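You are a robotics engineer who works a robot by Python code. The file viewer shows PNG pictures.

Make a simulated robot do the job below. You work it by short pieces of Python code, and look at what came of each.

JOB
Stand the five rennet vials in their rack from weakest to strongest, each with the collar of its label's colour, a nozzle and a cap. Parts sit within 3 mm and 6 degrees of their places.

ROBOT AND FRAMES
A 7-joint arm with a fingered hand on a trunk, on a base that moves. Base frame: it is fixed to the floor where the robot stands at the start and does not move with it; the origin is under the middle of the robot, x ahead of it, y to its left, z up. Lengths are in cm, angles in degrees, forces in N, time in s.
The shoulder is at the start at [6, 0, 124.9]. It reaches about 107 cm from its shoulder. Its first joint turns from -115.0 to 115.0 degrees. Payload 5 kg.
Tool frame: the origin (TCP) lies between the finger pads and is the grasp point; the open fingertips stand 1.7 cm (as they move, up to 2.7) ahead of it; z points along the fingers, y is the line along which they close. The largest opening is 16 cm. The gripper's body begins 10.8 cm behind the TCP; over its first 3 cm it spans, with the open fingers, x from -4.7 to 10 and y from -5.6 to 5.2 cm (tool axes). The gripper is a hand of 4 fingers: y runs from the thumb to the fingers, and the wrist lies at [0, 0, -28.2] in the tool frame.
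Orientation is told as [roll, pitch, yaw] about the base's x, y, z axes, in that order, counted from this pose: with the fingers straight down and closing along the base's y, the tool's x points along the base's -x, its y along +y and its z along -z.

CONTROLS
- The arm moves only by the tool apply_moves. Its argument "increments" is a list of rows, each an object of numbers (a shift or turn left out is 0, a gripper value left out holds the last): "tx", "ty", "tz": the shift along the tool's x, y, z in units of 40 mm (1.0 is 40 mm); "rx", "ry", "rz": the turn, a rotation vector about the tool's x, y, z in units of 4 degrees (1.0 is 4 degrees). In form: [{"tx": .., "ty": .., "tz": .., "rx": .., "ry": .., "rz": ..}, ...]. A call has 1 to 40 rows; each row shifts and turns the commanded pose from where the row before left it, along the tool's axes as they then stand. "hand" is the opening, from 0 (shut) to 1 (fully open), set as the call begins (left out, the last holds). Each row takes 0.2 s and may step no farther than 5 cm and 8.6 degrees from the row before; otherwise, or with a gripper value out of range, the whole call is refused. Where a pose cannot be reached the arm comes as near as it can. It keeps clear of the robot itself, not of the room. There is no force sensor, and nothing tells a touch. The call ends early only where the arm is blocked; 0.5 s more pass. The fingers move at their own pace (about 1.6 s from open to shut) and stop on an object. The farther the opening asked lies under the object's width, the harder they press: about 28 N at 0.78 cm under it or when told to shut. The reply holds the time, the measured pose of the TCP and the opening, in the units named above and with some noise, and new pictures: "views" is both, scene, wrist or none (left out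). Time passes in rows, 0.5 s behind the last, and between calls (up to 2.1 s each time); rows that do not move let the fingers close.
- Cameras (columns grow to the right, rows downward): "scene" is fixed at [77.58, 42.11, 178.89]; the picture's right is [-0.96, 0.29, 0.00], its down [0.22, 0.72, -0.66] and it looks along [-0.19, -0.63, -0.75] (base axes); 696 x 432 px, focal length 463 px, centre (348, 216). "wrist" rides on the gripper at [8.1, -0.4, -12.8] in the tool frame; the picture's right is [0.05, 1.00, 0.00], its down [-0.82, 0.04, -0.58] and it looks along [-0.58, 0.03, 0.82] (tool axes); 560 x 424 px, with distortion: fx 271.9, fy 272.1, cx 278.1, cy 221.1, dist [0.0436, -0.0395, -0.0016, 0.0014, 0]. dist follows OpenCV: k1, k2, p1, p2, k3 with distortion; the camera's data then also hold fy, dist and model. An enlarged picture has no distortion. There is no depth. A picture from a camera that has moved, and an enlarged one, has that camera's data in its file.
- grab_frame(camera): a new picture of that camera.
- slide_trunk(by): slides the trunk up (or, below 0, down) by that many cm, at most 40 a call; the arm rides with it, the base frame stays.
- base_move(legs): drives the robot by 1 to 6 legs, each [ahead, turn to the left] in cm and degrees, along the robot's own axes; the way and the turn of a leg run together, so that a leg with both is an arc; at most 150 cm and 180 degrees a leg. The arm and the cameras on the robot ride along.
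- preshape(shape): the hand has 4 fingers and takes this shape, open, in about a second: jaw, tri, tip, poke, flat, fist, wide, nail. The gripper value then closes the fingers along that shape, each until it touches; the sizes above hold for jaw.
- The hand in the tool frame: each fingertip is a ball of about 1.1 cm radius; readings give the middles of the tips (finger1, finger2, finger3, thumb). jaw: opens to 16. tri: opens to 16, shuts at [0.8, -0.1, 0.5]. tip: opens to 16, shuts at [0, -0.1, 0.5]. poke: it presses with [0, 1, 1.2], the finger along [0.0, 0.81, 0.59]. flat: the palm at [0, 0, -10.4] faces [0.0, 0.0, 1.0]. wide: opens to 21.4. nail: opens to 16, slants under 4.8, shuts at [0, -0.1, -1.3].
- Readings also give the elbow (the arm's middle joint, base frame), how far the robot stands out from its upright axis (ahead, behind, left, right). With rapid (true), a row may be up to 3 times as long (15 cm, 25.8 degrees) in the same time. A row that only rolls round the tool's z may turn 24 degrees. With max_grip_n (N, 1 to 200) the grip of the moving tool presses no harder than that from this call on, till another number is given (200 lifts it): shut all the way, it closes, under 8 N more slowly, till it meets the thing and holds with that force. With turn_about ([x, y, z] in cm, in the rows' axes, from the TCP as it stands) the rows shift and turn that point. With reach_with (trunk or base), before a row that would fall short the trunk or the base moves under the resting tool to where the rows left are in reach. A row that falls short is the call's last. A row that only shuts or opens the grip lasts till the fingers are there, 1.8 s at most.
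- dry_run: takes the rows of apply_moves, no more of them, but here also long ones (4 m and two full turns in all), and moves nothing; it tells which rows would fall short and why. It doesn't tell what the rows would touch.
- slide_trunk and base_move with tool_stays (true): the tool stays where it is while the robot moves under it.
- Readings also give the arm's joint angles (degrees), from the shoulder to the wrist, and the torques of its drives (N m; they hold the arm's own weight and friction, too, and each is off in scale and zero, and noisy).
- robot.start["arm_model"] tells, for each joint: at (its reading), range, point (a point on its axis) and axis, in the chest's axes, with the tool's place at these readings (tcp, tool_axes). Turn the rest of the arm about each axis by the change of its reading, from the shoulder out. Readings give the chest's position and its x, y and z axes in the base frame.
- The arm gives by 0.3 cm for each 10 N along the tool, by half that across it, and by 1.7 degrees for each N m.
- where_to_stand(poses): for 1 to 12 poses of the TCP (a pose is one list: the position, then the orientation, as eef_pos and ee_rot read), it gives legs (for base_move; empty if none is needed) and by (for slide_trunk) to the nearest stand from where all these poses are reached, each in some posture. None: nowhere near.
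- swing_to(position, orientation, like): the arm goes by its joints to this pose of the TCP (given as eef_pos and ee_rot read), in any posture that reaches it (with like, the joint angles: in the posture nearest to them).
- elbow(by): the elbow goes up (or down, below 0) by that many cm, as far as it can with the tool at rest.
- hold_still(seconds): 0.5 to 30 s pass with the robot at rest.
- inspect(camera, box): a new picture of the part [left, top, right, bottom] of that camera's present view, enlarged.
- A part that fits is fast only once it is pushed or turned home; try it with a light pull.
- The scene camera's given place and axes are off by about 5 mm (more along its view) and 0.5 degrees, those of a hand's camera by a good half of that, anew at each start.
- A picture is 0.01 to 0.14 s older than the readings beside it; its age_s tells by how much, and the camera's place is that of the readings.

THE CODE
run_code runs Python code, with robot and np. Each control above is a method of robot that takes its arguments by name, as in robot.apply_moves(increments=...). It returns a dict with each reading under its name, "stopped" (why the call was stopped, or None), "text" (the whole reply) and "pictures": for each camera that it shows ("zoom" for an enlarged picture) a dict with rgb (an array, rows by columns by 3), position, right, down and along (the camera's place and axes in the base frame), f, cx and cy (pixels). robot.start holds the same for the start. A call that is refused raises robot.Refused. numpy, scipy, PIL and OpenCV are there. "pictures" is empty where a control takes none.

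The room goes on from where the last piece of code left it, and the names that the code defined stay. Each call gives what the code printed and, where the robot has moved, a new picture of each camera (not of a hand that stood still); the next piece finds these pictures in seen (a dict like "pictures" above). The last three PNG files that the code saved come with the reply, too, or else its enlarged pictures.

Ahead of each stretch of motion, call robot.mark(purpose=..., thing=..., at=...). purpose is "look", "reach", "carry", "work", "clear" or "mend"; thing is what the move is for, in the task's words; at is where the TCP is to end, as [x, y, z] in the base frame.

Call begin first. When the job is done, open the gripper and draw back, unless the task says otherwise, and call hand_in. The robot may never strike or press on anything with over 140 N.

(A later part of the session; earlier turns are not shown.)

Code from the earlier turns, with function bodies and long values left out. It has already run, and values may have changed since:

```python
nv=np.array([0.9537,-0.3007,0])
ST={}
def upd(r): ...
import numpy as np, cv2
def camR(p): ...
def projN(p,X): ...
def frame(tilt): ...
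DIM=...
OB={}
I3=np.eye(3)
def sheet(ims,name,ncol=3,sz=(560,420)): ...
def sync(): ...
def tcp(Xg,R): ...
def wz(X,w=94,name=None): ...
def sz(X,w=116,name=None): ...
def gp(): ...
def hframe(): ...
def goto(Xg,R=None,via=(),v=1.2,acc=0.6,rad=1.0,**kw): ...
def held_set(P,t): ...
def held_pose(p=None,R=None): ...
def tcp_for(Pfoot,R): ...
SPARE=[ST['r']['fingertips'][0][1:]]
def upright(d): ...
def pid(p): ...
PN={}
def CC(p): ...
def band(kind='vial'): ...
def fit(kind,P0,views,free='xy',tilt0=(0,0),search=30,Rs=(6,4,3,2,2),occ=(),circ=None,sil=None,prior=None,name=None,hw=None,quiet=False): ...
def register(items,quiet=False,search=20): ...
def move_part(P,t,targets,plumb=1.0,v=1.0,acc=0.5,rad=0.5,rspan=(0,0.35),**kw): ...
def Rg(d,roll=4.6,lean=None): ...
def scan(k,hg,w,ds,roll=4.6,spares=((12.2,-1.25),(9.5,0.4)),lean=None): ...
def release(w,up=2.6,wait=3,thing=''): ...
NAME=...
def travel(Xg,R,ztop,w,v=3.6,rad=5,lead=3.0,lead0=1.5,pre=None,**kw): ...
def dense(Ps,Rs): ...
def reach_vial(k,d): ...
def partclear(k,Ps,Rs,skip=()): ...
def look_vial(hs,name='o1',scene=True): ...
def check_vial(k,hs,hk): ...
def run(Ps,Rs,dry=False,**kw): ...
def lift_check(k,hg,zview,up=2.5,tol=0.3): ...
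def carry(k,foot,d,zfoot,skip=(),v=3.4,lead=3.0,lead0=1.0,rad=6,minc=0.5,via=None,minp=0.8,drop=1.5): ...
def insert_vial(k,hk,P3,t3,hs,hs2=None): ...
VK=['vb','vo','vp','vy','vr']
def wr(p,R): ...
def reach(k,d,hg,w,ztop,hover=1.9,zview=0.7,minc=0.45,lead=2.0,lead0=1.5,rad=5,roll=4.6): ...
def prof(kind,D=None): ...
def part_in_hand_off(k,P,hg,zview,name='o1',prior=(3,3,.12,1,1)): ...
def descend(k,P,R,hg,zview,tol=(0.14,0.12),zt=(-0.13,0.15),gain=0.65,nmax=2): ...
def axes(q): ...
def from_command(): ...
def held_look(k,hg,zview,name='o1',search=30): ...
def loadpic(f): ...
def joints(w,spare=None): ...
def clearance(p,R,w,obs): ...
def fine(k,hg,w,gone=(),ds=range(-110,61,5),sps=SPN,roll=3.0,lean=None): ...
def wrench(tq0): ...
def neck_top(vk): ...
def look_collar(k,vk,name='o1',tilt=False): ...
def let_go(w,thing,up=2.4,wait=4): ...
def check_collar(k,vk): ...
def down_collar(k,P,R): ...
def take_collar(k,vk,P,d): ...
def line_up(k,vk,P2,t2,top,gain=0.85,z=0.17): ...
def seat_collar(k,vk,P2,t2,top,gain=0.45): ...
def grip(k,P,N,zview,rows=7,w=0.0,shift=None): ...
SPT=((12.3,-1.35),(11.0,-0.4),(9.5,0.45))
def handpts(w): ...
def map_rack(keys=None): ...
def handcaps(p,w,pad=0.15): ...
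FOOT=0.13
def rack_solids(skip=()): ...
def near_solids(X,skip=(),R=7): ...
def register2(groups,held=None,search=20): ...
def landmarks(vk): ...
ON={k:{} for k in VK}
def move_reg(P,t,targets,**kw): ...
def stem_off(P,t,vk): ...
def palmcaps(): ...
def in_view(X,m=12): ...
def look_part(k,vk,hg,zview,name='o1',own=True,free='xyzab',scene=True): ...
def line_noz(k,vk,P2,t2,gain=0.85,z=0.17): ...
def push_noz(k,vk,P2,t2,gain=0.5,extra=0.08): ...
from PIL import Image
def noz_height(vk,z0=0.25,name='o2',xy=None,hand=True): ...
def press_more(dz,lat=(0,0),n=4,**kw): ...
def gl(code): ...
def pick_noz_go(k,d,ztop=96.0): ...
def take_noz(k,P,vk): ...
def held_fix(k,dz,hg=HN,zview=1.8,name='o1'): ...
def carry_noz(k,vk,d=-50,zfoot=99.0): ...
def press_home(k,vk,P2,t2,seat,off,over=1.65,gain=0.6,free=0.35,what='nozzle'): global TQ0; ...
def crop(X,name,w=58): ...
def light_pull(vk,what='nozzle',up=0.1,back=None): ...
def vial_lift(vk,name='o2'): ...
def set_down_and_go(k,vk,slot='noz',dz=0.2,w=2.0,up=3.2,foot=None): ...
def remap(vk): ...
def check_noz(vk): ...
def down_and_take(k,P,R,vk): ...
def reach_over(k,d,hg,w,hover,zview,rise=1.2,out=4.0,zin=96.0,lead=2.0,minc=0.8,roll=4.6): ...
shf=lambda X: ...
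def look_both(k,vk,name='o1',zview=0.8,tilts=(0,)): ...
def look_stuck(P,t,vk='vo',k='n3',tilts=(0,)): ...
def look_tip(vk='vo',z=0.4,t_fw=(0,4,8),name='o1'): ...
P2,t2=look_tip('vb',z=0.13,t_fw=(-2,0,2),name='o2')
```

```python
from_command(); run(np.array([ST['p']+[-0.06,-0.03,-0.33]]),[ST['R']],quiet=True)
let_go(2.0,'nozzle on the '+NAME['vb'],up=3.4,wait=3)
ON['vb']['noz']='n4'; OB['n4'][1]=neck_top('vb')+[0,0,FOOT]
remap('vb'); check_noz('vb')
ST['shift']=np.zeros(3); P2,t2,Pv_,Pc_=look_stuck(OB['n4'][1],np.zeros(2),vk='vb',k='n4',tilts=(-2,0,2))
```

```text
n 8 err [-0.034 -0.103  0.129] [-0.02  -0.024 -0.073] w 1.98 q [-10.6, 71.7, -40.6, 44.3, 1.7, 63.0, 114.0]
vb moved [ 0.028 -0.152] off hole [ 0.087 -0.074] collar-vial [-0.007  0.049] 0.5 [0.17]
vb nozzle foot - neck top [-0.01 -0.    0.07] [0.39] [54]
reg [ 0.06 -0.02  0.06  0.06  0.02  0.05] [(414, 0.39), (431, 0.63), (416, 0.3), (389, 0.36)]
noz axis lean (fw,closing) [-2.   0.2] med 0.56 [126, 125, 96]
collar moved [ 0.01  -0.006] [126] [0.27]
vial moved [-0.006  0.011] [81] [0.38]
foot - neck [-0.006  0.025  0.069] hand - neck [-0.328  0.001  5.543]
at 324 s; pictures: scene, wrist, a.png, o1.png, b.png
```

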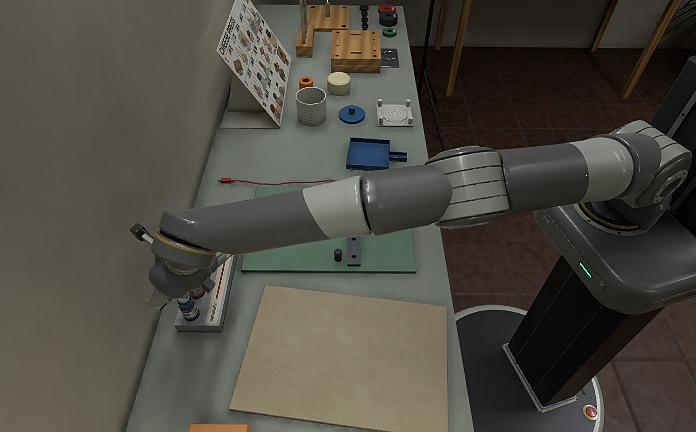

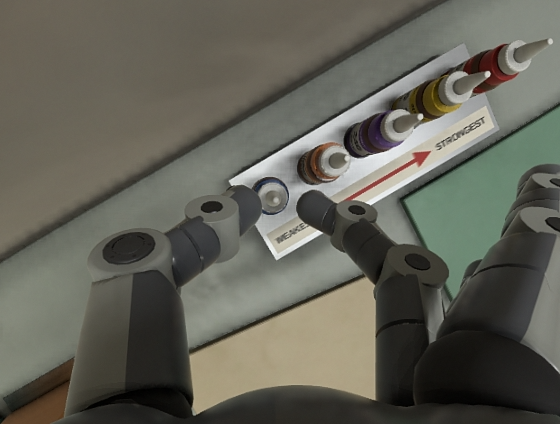

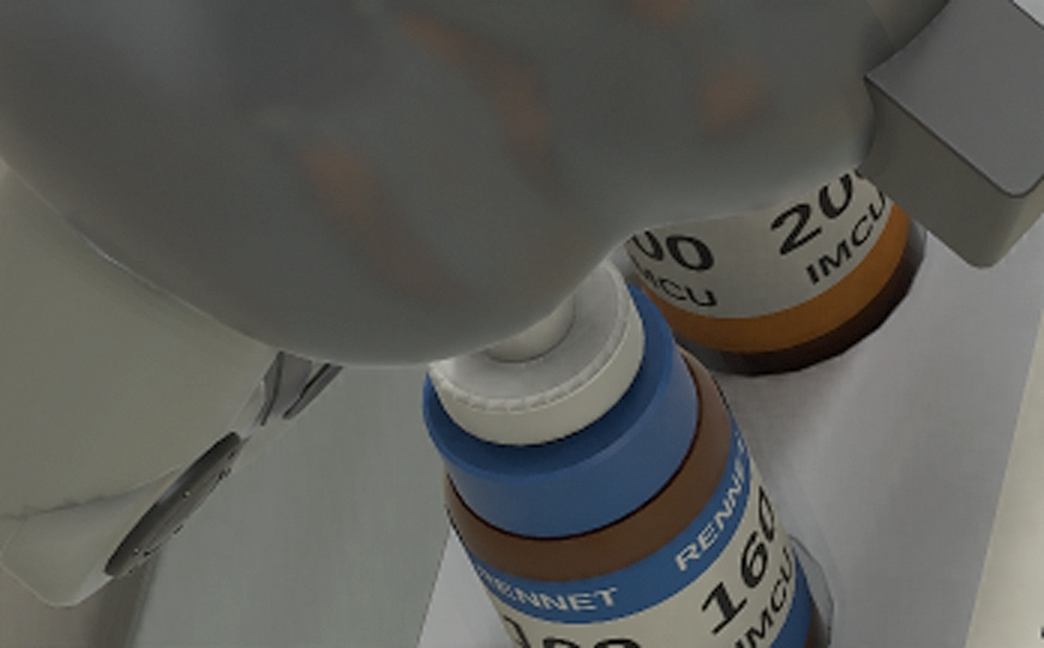

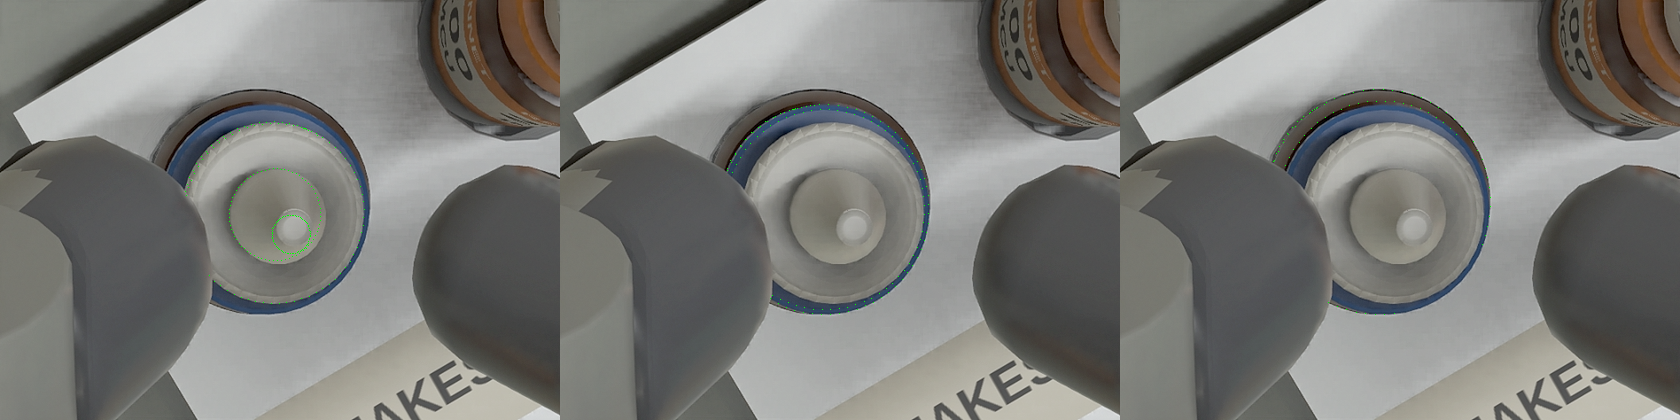

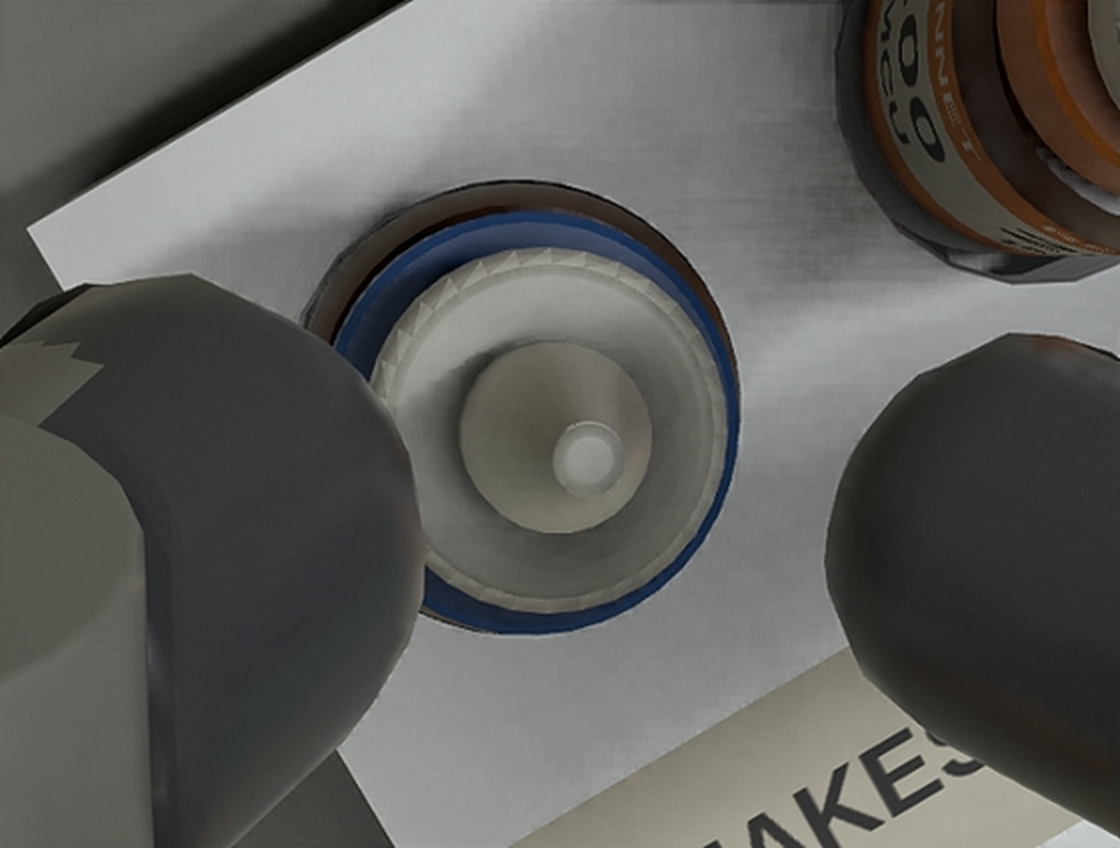

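```python
HK=2.3; CAPZ=0.10+DIM['fH']
for k in ['k1','k2','k3','k4','k5']:
    s_=sz(OB[k][1]+[0,0,1.5])
    try:
        P_,_=fit('cap',OB[k][1],[s_],'xy',search=4,quiet=True); print(k,'scene - map',(P_-OB[k][1])[:2],np.round(ST['fit']['med'],2),ST['fit']['n'])
    except RuntimeError: print(k,'hidden')
HOLD=np.array([51.786,-31.588])
def holder_clear(p,R,w):
    X=np.vstack(handpts(w))@R.T+p; q=X[:,:2]-HOLD; b_=np.array([-nv[1],nv[0]])
    d=np.stack([np.abs(q@nv[:2])-1.6,np.abs(q@b_)-13.2,X[:,2]-88.0],1); return np.linalg.norm(np.maximum(d,0),axis=1).min().round(2),(X[:,2].min()-87).round(2)
for k,gone in (('k5',()),('k2',('k5',)),('k1',('k5','k2')),('k4',('k5','k2','k1')),('k3',('k5','k2','k1','k4')),('k3',('k5','k2','k1'))):
    fine(k,HK,2.9,gone,ds=range(-90,-29,10),sps=SPT,roll=4.6)
    print('   holder,mat',[(d,)+holder_clear(tcp(OB[k][1]+[0,0,HK],Rg(d)),Rg(d),2.9) for d in (-70,-60,-50,-40)])
# placing, strongest first, with the caps before it already on
obs={a_:b_ for a_,b_ in OB.items() if a_[0]!='k'}
for vk in VK[::-1]:
    out=[]
    for d in range(-70,-39,5):
        R=Rg(d); c=[]
        for sp,w_ in (((12.3,-1.35),2.9),((10.5,0.0),1.7),((9.5,0.45),1.7)):
            SPARE[0]=sp
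            for dz in (-0.6,0,1.5,3.2): c.append(clearance(tcp(neck_top(vk)+[0,0,CAPZ+HK+dz],R),R,w_,{a_:b_ for a_,b_ in obs.items() if a_ not in(ON[vk]['noz'],)}))
        c=min(c,key=lambda t:t[0]); out.append('%d:%.1f%s'%(d,c[0],c[1]))
    print(vk,' '.join(out)); obs['cap'+vk]=['cap',neck_top(vk)+[0,0,CAPZ]]
SPARE[0]=(12.3,-1.35)
```

```text
k1 scene - map [ 0.001 -0.01 ] [0.32] [211]
numpy/_core/fromnumeric.py:3860: RuntimeWarning: Mean of empty slice.
  return _methods._mean(a, axis=axis, dtype=dtype,
numpy/_core/_methods.py:144: RuntimeWarning: invalid value encountered in scalar divide
  ret = ret.dtype.type(ret / rcount)
code39:33: RuntimeWarning: Mean of empty slice.
  ST['fit']=dict(med=[float(np.median(np.abs(r))) for r in rr],inl=[float((np.abs(r)<1).mean()) for r in rr],n=[len(r) for r in rr])
k2 scene - map [0. 0.] [nan] [0]
k3 scene - map [ 0.498 -0.283] [0.59] [14]
k4 scene - map [0. 0.] [nan] [0]
k5 scene - map [-0.326 -0.387] [0.3] [25]
k5 -90:2.1 -80:3.5 -70:5.0 -60:6.1 -50:7.0 -40:8.5 -30:8.3
   holder,mat [(-70, np.float64(5.08), np.float64(0.32)), (-60, np.float64(6.0), np.float64(0.32)), (-50, np.float64(7.48), np.float64(0.32)), (-40, np.float64(8.97), np.float64(0.32))]
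k2 -90:0.0k3 -80:0.1k4 -70:1.2k4 -60:2.7 -50:4.1 -40:4.9 -30:5.2
   holder,mat [(-70, np.float64(0.59), np.float64(0.32)), (-60, np.float64(0.76), np.float64(0.32)), (-50, np.float64(1.02), np.float64(0.32)), (-40, np.float64(1.31), np.float64(0.32))]
k1 -90:3.9 -80:2.8 -70:2.3 -60:2.4 -50:0.5k3 -40:0.0k3 -30:1.4k3
   holder,mat [(-70, np.float64(0.24), np.float64(0.32)), (-60, np.float64(0.43), np.float64(0.32)), (-50, np.float64(0.61), np.float64(0.32)), (-40, np.float64(0.85), np.float64(0.32))]
k4 -90:1.3k3 -80:0.9k3 -70:1.1k3 -60:1.4k3 -50:1.6 -40:1.8 -30:2.3
   holder,mat [(-70, np.float64(5.04), np.float64(0.32)), (-60, np.float64(5.44), np.float64(0.32)), (-50, np.float64(5.72), np.float64(0.32)), (-40, np.float64(6.07), np.float64(0.32))]
k3 -90:9.0 -80:9.0 -70:9.0 -60:9.0 -50:9.0 -40:9.0 -30:9.0
   holder,mat [(-70, np.float64(0.93), np.float64(0.32)), (-60, np.float64(1.11), np.float64(0.32)), (-50, np.float64(1.39), np.float64(0.32)), (-40, np.float64(1.74), np.float64(0.32))]
k3 -90:2.2 -80:1.3k4 -70:1.0k4 -60:1.2k4 -50:1.1k4 -40:0.3k4 -30:0.0k4
   holder,mat [(-70, np.float64(0.93), np.float64(0.32)), (-60, np.float64(1.11), np.float64(0.32)), (-50, np.float64(1.39), np.float64(0.32)), (-40, np.float64(1.74), np.float64(0.32))]
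vr -70:1.2cr -65:1.1n1 -60:0.7n1 -55:0.4n1 -50:0.2n1 -45:0.0n1 -40:0.0n1
vy -70:1.3cy -65:1.2n2 -60:0.9n2 -55:0.6n2 -50:0.3n2 -45:0.0n2 -40:0.0n2
vp -70:1.2cp -65:1.1n3 -60:0.8n3 -55:0.5n3 -50:0.3n3 -45:0.0n3 -40:0.0n3
vo -70:1.2co -65:1.2co -60:0.9n4 -55:0.6n4 -50:0.3n4 -45:0.1n4 -40:0.0n4
vb -70:1.2wall -65:1.2cb -60:1.2cb -55:1.2cb -50:1.1capvp -45:0.5capvp -40:0.0capvp
at 324 s; pictures: 968_zoom.png, 969_zoom.png, 970_zoom.png
```

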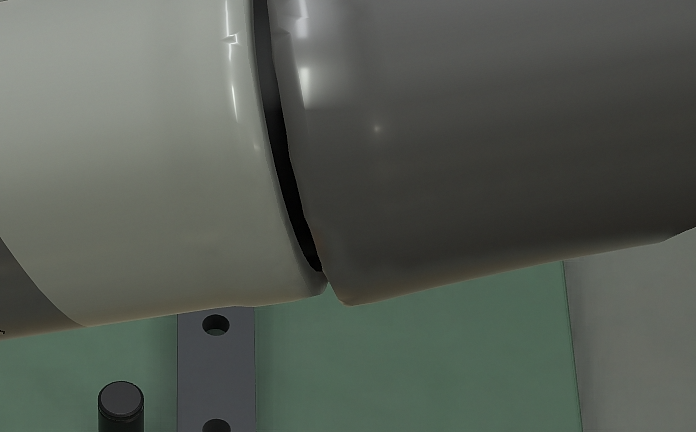

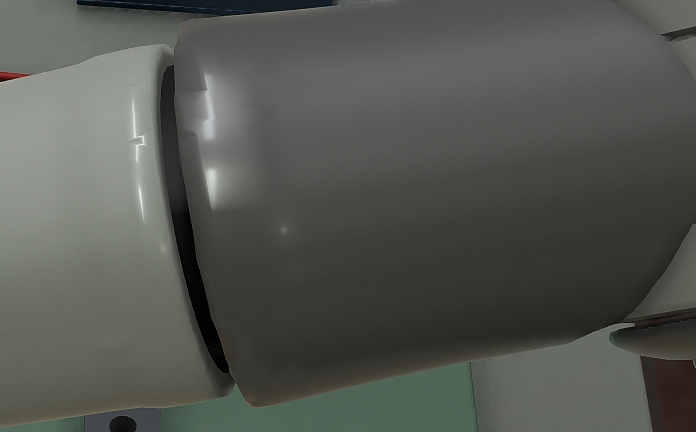

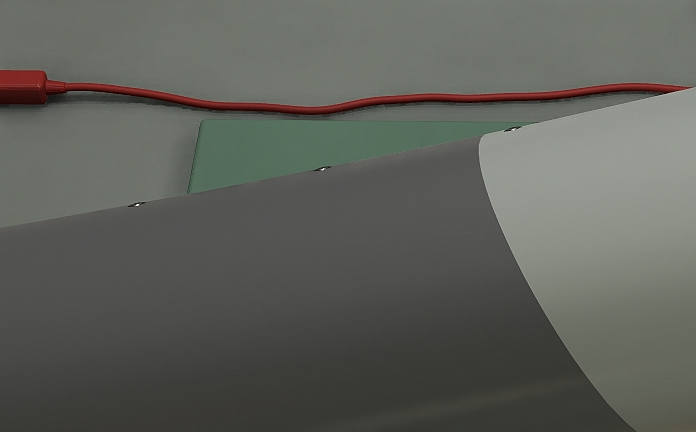

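```python
PK,RK=reach_over('k5',-64,HK,2.9,2.4,2.0,rise=1.2,zin=96.0)
print(prof('cap'))
Image.fromarray(ST['v']['rgb']).resize((1120,848),Image.LANCZOS).save('b.png')
```

```text
clear (0.96, 'n4', 6)
15 every row is in reach
n 15 err [ 0.181 -0.347 -0.178] [-0.302  0.127  0.328] w 2.84 q [7.4, 59.6, -33.9, 86.8, 15.4, 24.4, 106.0]
cap P [ 68.201 -43.792  87.06 ] tilt [0. 0.] d [ 0.085 -0.109  0.057] sd [0.01 0.01 0.06] med [0.31] n [181]
off [-0.258 -0.019 -2.166]
[[0.    0.   ]
 [0.913 0.   ]
 [0.913 2.976]
 [0.793 3.096]
 [0.    3.096]]
at 328 s; pictures: scene, wrist, o1.png, b.png
```

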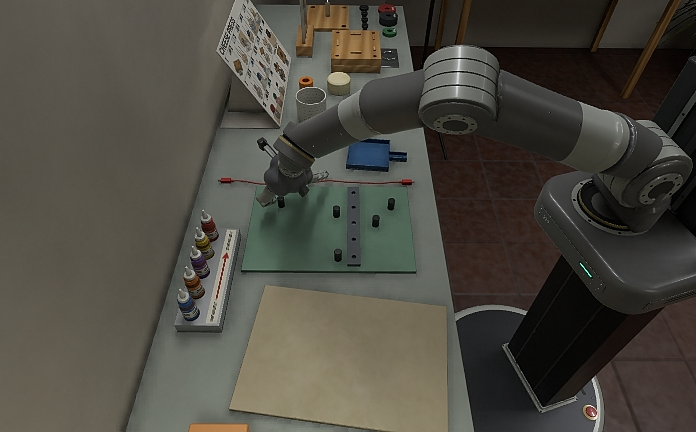

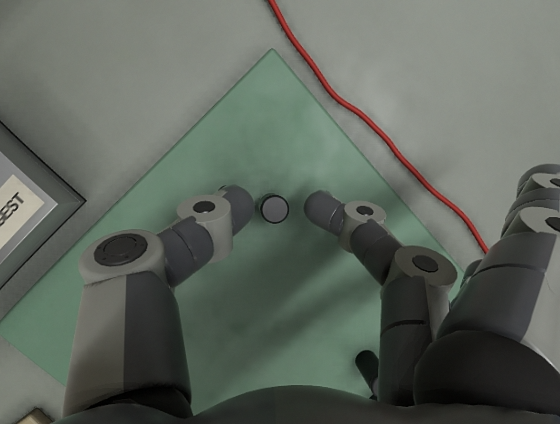

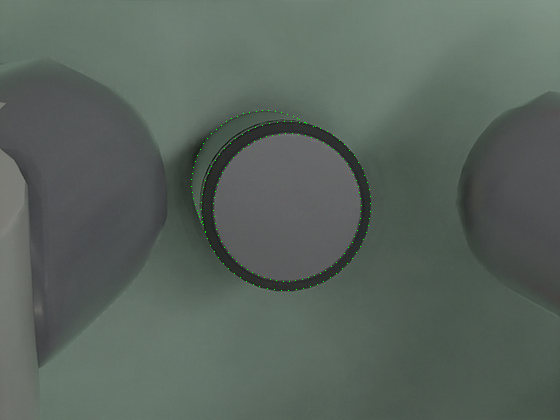

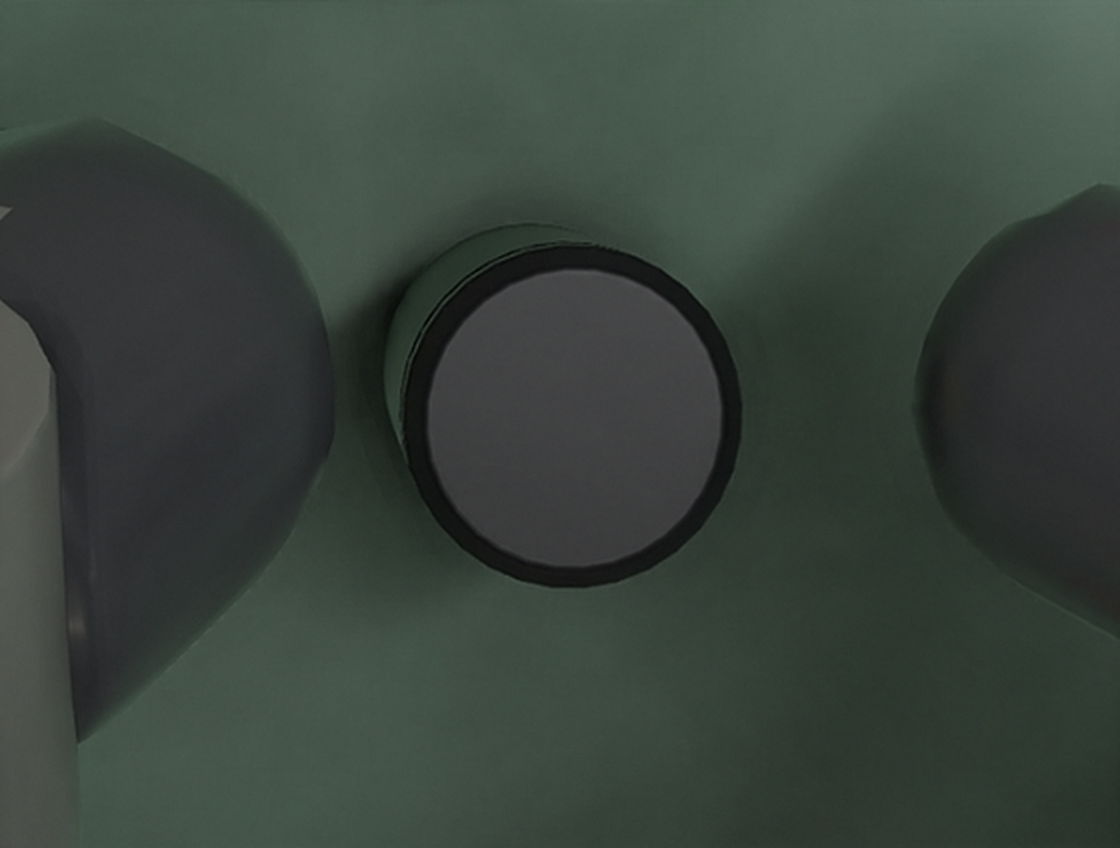

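```python
def map_tops():
    s1=sz(OB['vo'][1]+[0,0,9]); s2=sz(OB['vy'][1]+[0,0,9]); ims=[]
    for i,vk in enumerate(VK):
        sv=s1 if i<3 else s2; k=ON[vk].get('cap') or ON[vk]['noz']; kind=OB[k][0]
        occ=[(prof(OB[j][0]),OB[j][1],I3) for j in OB if OB[j][0]!='hole' and OB[j][1][0]>85 and j!=k and j!=ON[vk]['noz']]
        try:
            P,t=fit(kind,OB[k][1],[sv],'xyzab',search=3,occ=occ,prior=[.03,.03,1,3,3],quiet=True)
            print(vk,kind,'foot - neck top',(P-neck_top(vk)).round(2),'tilt',t.round(1),np.round(ST['fit']['med'],2),ST['fit']['n'])
        except RuntimeError: print(vk,'hidden')
for vk in VK: remap(vk)
map_tops()
def cap_down(k,P,R,bias=0.05):
    cl=hframe()[1]; Xg=P+[0,0,HK+0.05]-bias*cl
    goto(Xg,R,via=[Xg+[0,0,min(1.0,0.55*(gp()[2]-Xg[2]))]],v=1.0,acc=0.5)
    for i in range(3):
        P,off=part_in_hand_off(k,P,HK,2.0); e=off-[0,bias,-0.05]
        if (abs(e[0])<0.14 and abs(e[1])<0.11 and -0.2<e[2]<0.17) or i==2: break
        goto(gp()+0.65*(hframe().T@e))
    return P,off
PK,off=cap_down('k5',PK,RK)
```

```text
vb moved [-0.002  0.013] off hole [ 0.085 -0.06 ] collar-vial [-0.011  0.033] 0.27 [0.2]
vo moved [0.003 0.   ] off hole [ 0.043 -0.132] collar-vial [ 0.087 -0.043] 0.19 [0.18]
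vp moved [0.005 0.004] off hole [-0.084 -0.109] collar-vial [0.001 0.09 ] 0.24 [0.22]
vy moved [ 0.002 -0.003] off hole [0.15  0.025] collar-vial [-0.077  0.072] 0.22 [0.21]
vr moved [0.001 0.001] off hole [-0.034  0.122] collar-vial [-0.018  0.042] 0.24 [0.24]
vb noz foot - neck top [-0.01 -0.    0.1 ] tilt [ 0.6 -1.1] [0.29] [248]
vo noz foot - neck top [-0.01 -0.    0.11] tilt [ 0.  -0.4] [0.32] [249]
vp noz foot - neck top [-0.01 -0.    0.11] tilt [0.3 0.2] [0.33] [249]
vy noz foot - neck top [-0.01 -0.    0.12] tilt [ 0.5 -0. ] [0.32] [248]
vr noz foot - neck top [-0.    0.    0.12] tilt [0.1 0.5] [0.38] [245]
n 4 err [-0.048  0.218 -0.025] [0.212 0.014 0.202] w 2.84 q [8.0, 61.3, -32.7, 86.5, 16.6, 22.8, 106.3]
cap P [ 68.139 -43.731  87.057] tilt [0. 0.] d [-0.062  0.061  0.054] sd [0.01 0.01 0.05] med [0.39] n [180]
off [ 0.137  0.134 -0.027]
at 329 s; pictures: scene, wrist, o1.png
```

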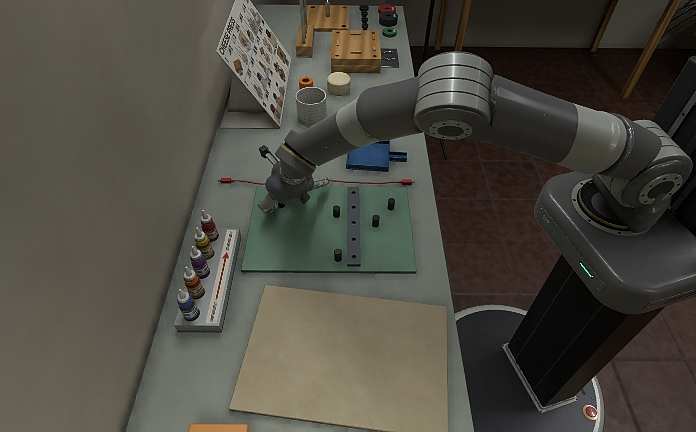

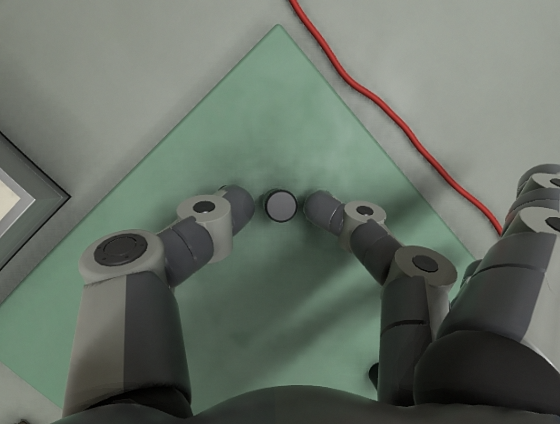

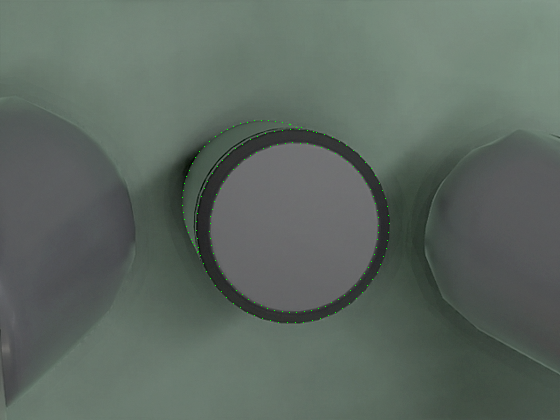

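```python
def take_cap(k,P,vk,N=7.5,d=-66):
    dz=87.0+HK-gp()[2]
    r=upd(robot.apply_moves(increments=[{}]*6,hand=0,max_grip_n=N)); sync(); SPARE[0]=r['fingertips'][0][1:]; print('w',r['width'],r['fingertips'])
    v=wz(P+[0,0,2.0]); P2,t2=fit('cap',np.r_[P[:2],87.03],[v],'xyab',search=10,name='o2'); held_set(P2,t2)
    assert 1.2<r['width']<2.1 and np.abs(t2).max()<5
    robot.mark(purpose='carry',thing='cap for the '+NAME[vk],at=tcp(neck_top(vk)+[0,0,CAPZ+HK],Rg(d)).tolist())
    return P2,t2
P2,t2=take_cap('k5',PK,'vr')
print('lean',np.degrees(hframe()@frame(t2)[:,2])[:2],'grip point in tool',ST['hP']+ST['hF']@[0,0,HK])
crop(P2+[0,0,1.5],'a')
```

```text
w 1.47 [[3.0, 10.14, 0.18], [0.01, 1.58, 0.56], [-3.0, 10.11, 0.16], [-0.09, -1.95, 0.46]]
cap P [ 68.211 -43.75   87.03 ] tilt [0.5 0.7] d [ 0.072 -0.019  0.   ] sd [0.04 0.07 1.36 0.87] med [0.89] n [96]
lean [ 0.753 -0.451] grip point in tool [ 0.328 -0.064  0.782]
at 331 s; pictures: scene, wrist, o2.png, a.png
```

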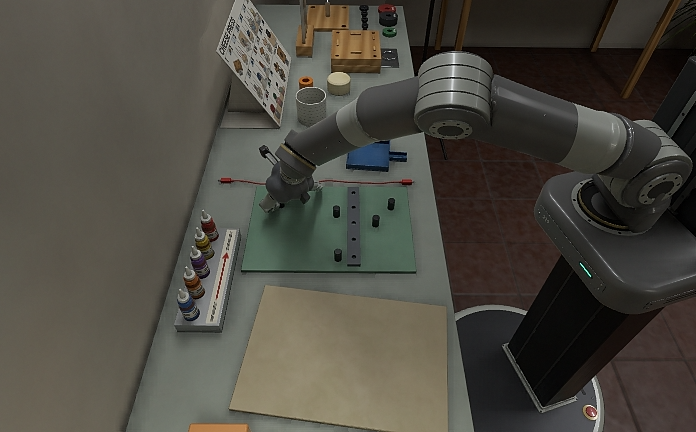

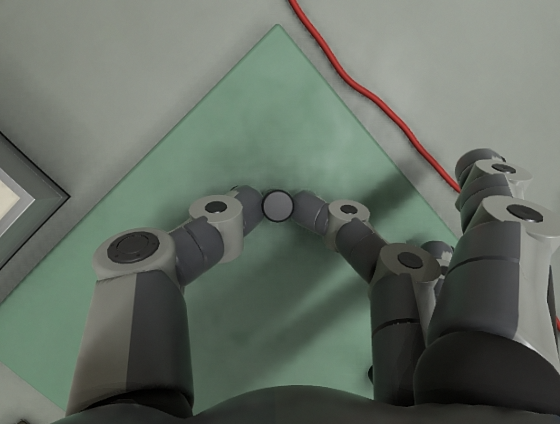

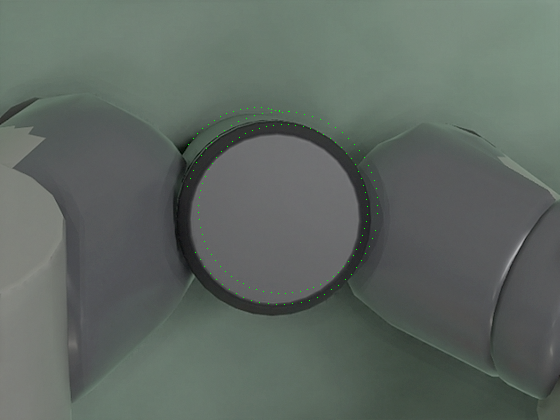

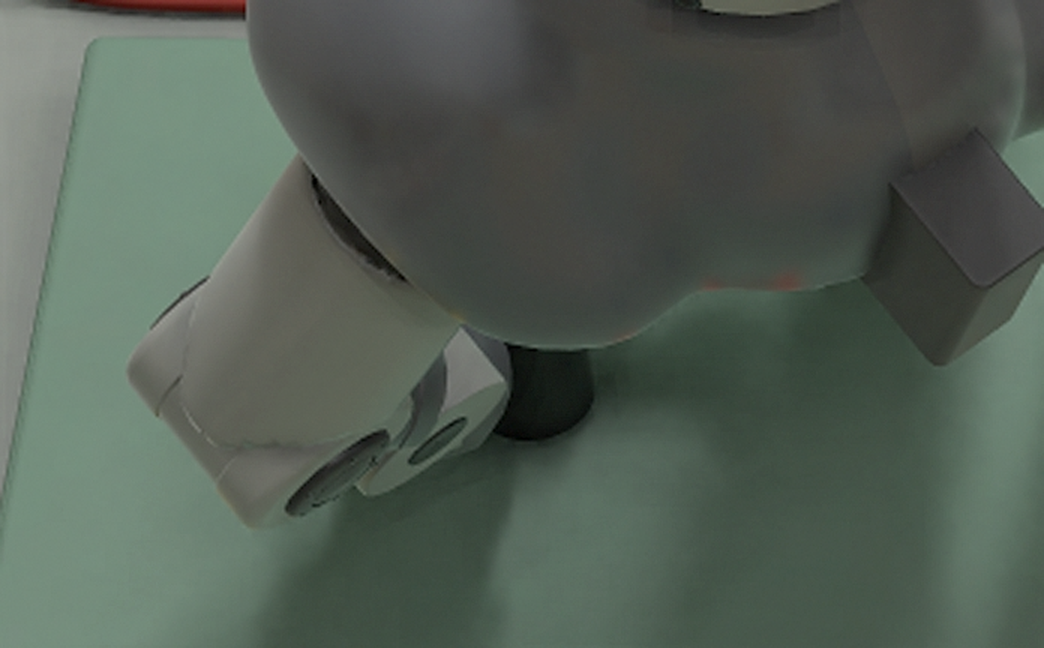

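```python
def cap_top(v,T0):
    """centre of the cap's top face: the light disc inside the dark chamfer"""
    pc=CC(v); g=cv2.GaussianBlur(cv2.cvtColor(v['rgb'],cv2.COLOR_RGB2GRAY).astype(np.float32),(0,0),1.0)
    from scipy.ndimage import map_coordinates
    an=np.linspace(0,2*np.pi,90,endpoint=False); ring=np.stack([np.cos(an),np.sin(an),0*an],1); r0=DIM['kR']-0.12
    def sc(T,dr=0.035):
        u1=projN(pc,T+ring*(r0-dr)); u2=projN(pc,T+ring*(r0+dr))
        return np.clip(map_coordinates(g,u1.T[::-1],order=1,mode='nearest')-map_coordinates(g,u2.T[::-1],order=1,mode='nearest'),-25,25).mean()
    best=max(((sc(T0+[x,y,0]),x,y) for x in np.arange(-.6,.61,.03) for y in np.arange(-.6,.61,.03)))
    return T0+[best[1],best[2],0],best[0]
def fit_cap(v,P0,t0=(0,0),name='o1',zs=.08):
    H=DIM['kH']; T,s=cap_top(v,P0+frame(np.array(t0,float))[:,2]*H)
    Pt,_=fit('cap',T-[0,0,H],[v],'xyz',circ=[2,3],sil=[],search=0,Rs=(4,3,2,2),prior=[1,1,zs,1,1],quiet=True); T=Pt+[0,0,H]; m0=ST['fit']['med'][0]
    res=[]
    for a_ in (-4,-2,0,2,4):
        for b_ in (-4,-2,0,2,4):
            t=np.array(t0)+[a_,b_]
            try: P,t=fit('cap',T-frame(t)[:,2]*H,[v],'xyab',tilt0=t,search=0,Rs=(4,3,2),prior=[1,1,1,6,6],quiet=True)
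            except RuntimeError: continue
            res.append((ST['fit']['inl'][0]*ST['fit']['n'][0],P,t,ST['ims'][0]))
    res.sort(key=lambda r:-r[0]); print('top score',round(s,1),round(m0,2),[(round(r[0]),np.degrees(hframe()@frame(r[2])[:,2])[:2].round(1).tolist()) for r in res[:4]])
    im=np.array(res[0][3]); raw=np.clip((v['rgb']/255.)**0.7*280,0,255).astype(np.uint8)
    Image.fromarray(np.hstack([cv2.resize(x[40:380,100:460],(720,680),interpolation=cv2.INTER_CUBIC) for x in (im,raw)])).save(name+'.png')
    return res[0][1],res[0][2]
v=wz(P2+[0,0,2.0]); P2,t2=fit_cap(v,P2); held_set(P2,t2); print(P2,t2,'foot moved',hframe()@(P2-PK),'grip point in tool',ST['hP']+ST['hF']@[0,0,HK])
s_=sz(P2+[0,0,1]); Ps_,_=fit('cap',np.r_[OB['k5'][1][:2],87],[s_],'xy',circ=[1],sil=[],search=3,quiet=True); print('scene: foot moved',hframe()@(Ps_-OB['k5'][1]),ST['fit'])
```

```text
top score 25.0 0.4 [(148, [0.7, -1.0]), (147, [0.0, -1.5]), (145, [2.3, -2.7]), (144, [1.6, -3.4])]
[ 68.217 -43.648  87.091] [0.184 1.191] foot moved [-0.04  -0.106  0.034] grip point in tool [ 0.276 -0.131  0.682]
scene: foot moved [ 0.087 -0.065 -0.003] {'med': [0.14697013483278648], 'inl': [1.0], 'n': [20]}
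at 331 s; pictures: o1.png
```

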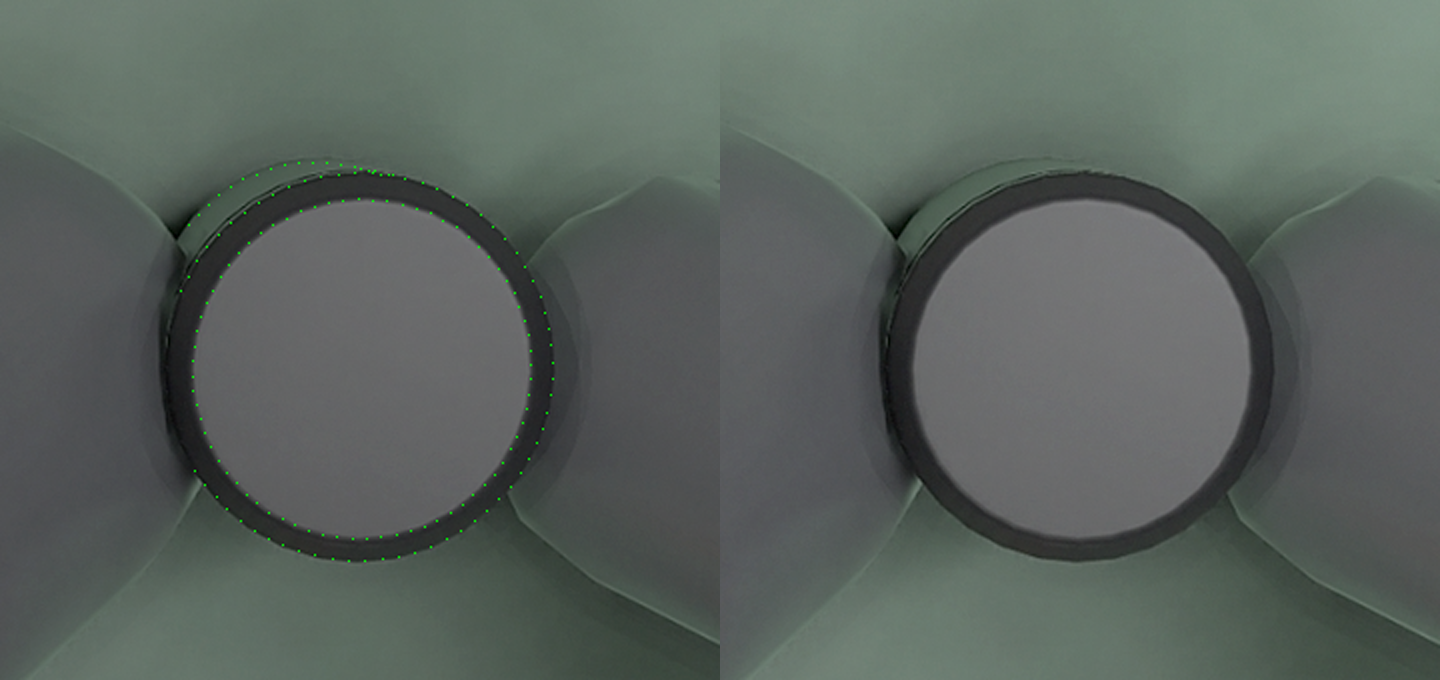

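```python
NTIP=0.11+DIM['fH']+DIM['nH']
def noz_tip(vk): return neck_top(vk)+[0,0,NTIP]
def look_cap(k,vk,name='o1'):
    Pp,tp_=held_pose(); held=(prof('cap'),Pp,frame(tp_)); v=wz(Pp+[0,0,1.0]); gs=[(v,landmarks(vk))]
    gs+=[(wz(OB[j][1]+[0,0,8]),landmarks(j)) for j in VK if j!=vk and in_view(OB[j][1]+[0,0,8])]
    ims=register2(gs,held); n=PN[pid(v)]; sh=lambda X: camR(v).T@(n[:3]+np.cross(np.radians(n[3:]),camR(v)@(X-v['position'])))
    P2,t2=fit_cap(v,Pp+sh(Pp),tp_,name=name); held_set(P2-sh(P2),t2); ST['shift']=sh(P2); ST['v']=v
    print('cap foot - nozzle axis',(P2-noz_tip(vk))[:2],'above tip',(P2-noz_tip(vk))[2].round(2),'above seat',(P2[2]-neck_top(vk)[2]-CAPZ).round(2),'top - axis',(P2+frame(t2)[:,2]*3.1-noz_tip(vk))[:2],'in tool',ST['hP']+ST['hF']@[0,0,HK])
    sheet(ims[:2],'o2',2); return P2,t2
def carry_cap(k,vk,d=-66,dx=0.0):
    SPARE[0]=(10.1,0.15); own=(vk,'c'+vk[1],ON[vk]['noz'])
    carry(k,noz_tip(vk)+[dx,0,0.75],d,101.6,skip=own,lead=1.0,lead0=1.5,rad=5,minc=0.6,minp=0.7,drop=0.9)
    return look_cap(k,vk)
t_=np.array([0.2,1.0]); P2=P2+(frame(t2)-frame(t_))[:,2]*3.1; held_set(P2,t_)
P2,t2=carry_cap('k5','vr'); crop(noz_tip('vr'),'a')
```

```text
clear hand (2.18, 'n5', 41) part (3.32, 'n1')
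14 every row is in reach
n 14 err [ 0.189 -0.307 -0.052] [-0.057 -0.068  0.018] w 1.47 q [4.7, 73.0, -42.8, 41.0, 2.6, 66.1, 113.9]
reg [ 0.05  0.02  0.04 -0.02  0.06  0.03] [(114, 0.42), (156, 0.23)]
top score 25.0 0.32 [(145, [-0.5, -0.5]), (140, [-1.3, -1.1]), (140, [-1.1, -1.5]), (137, [1.0, 1.7])]
cap foot - nozzle axis [ 0.11  -0.361] above tip 0.7 above seat 3.19 top - axis [ 0.121 -0.326] in tool [ 0.31  -0.133  0.673]
at 334 s; pictures: scene, wrist, o1.png, o2.png, a.png
```

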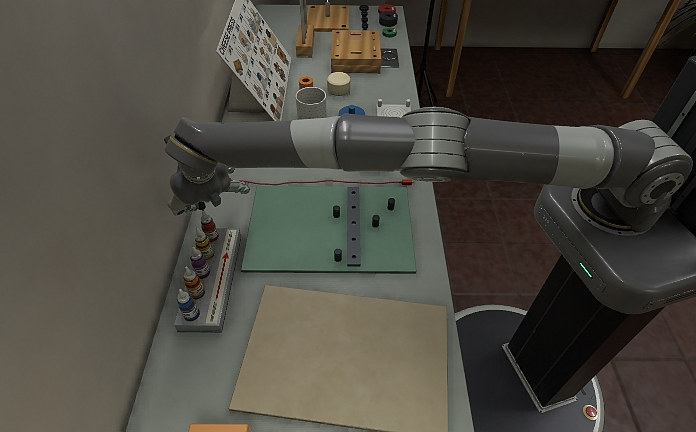

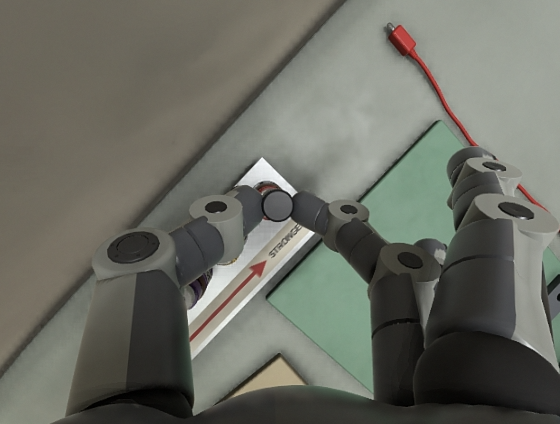

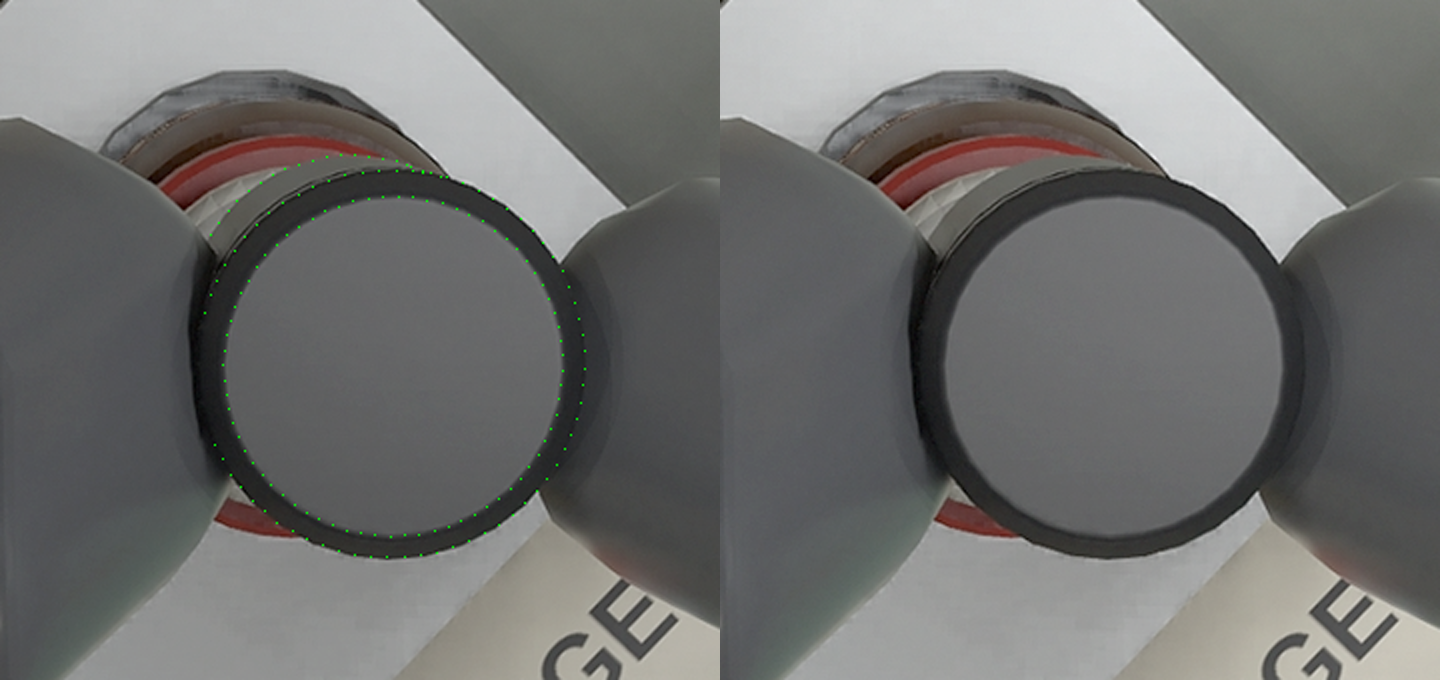

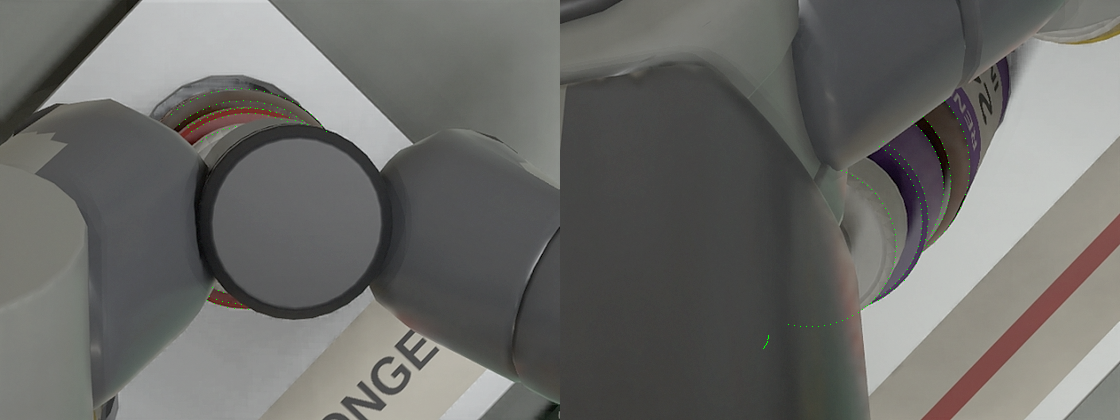

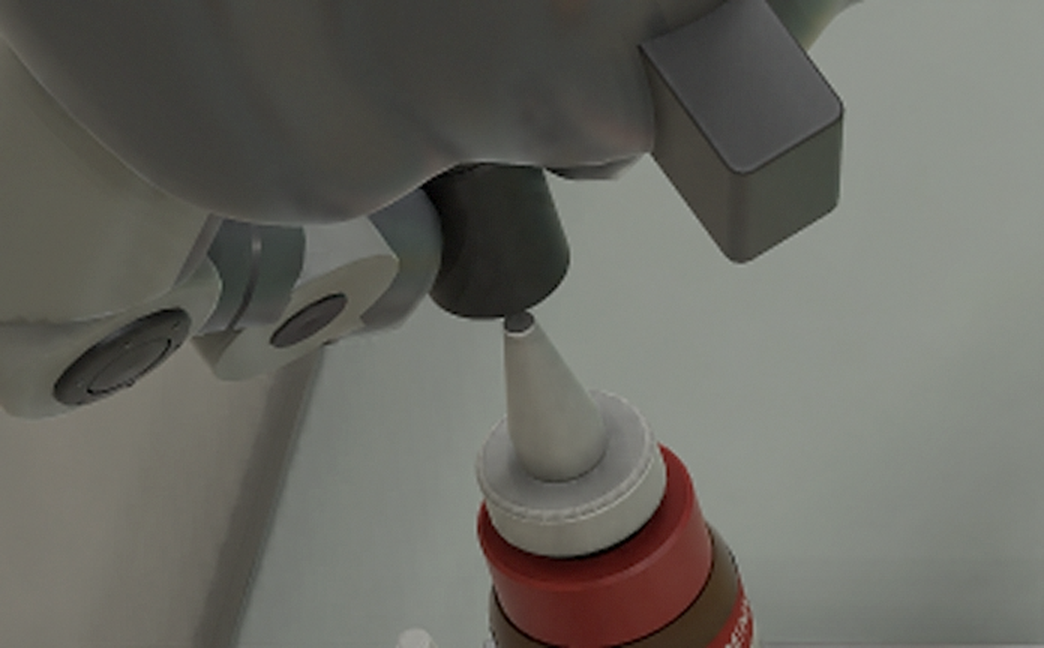

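```python
def cap_off(P,t,vk): return (P+frame(t)[:,2]*0.8-noz_tip(vk))[:2]
def lower_cap(k,vk,P2,t2,h,gain=0.85,first=0.45):
    o=cap_off(P2,t2,vk); xy=P2[:2]-gain*o; zt=neck_top(vk)[2]+CAPZ+h
    move_reg(P2,t2,[np.r_[xy,max(P2[2]-first,(P2[2]+zt)/2)],np.r_[xy,zt]],v=0.7,acc=0.3,plumb=0.7 if np.abs(t2).max()>1.5 else 0,rad=0.2,rspan=(0,.5))
    print('tq',ST['r']['joint torques']); return look_cap(k,vk)
P2,t2=lower_cap('k5','vr',P2,t2,1.3); crop(noz_tip('vr')-[0,0,1.5],'a')
```

```text
n 5 err [-0.061  0.141  0.098] [-0.002 -0.01  -0.036] w 1.47 q [3.9, 73.6, -42.4, 43.0, 3.4, 63.5, 115.1]
tq [-0.16, -42.75, -8.93, -11.44, -0.43, -0.46, 0.13]
reg [ 0.07  0.05  0.02 -0.05  0.05 -0.  ] [(173, 0.39), (141, 0.24)]
top score 25.0 0.32 [(148, [-0.4, -0.4]), (141, [-1.7, -1.5]), (138, [-0.9, 1.2]), (136, [0.7, -3.0])]
cap foot - nozzle axis [-0.068  0.114] above tip -1.07 above seat 1.43 top - axis [-0.058  0.144] in tool [ 0.316 -0.131  0.665]
at 335 s; pictures: scene, wrist, o1.png, o2.png, a.png
```

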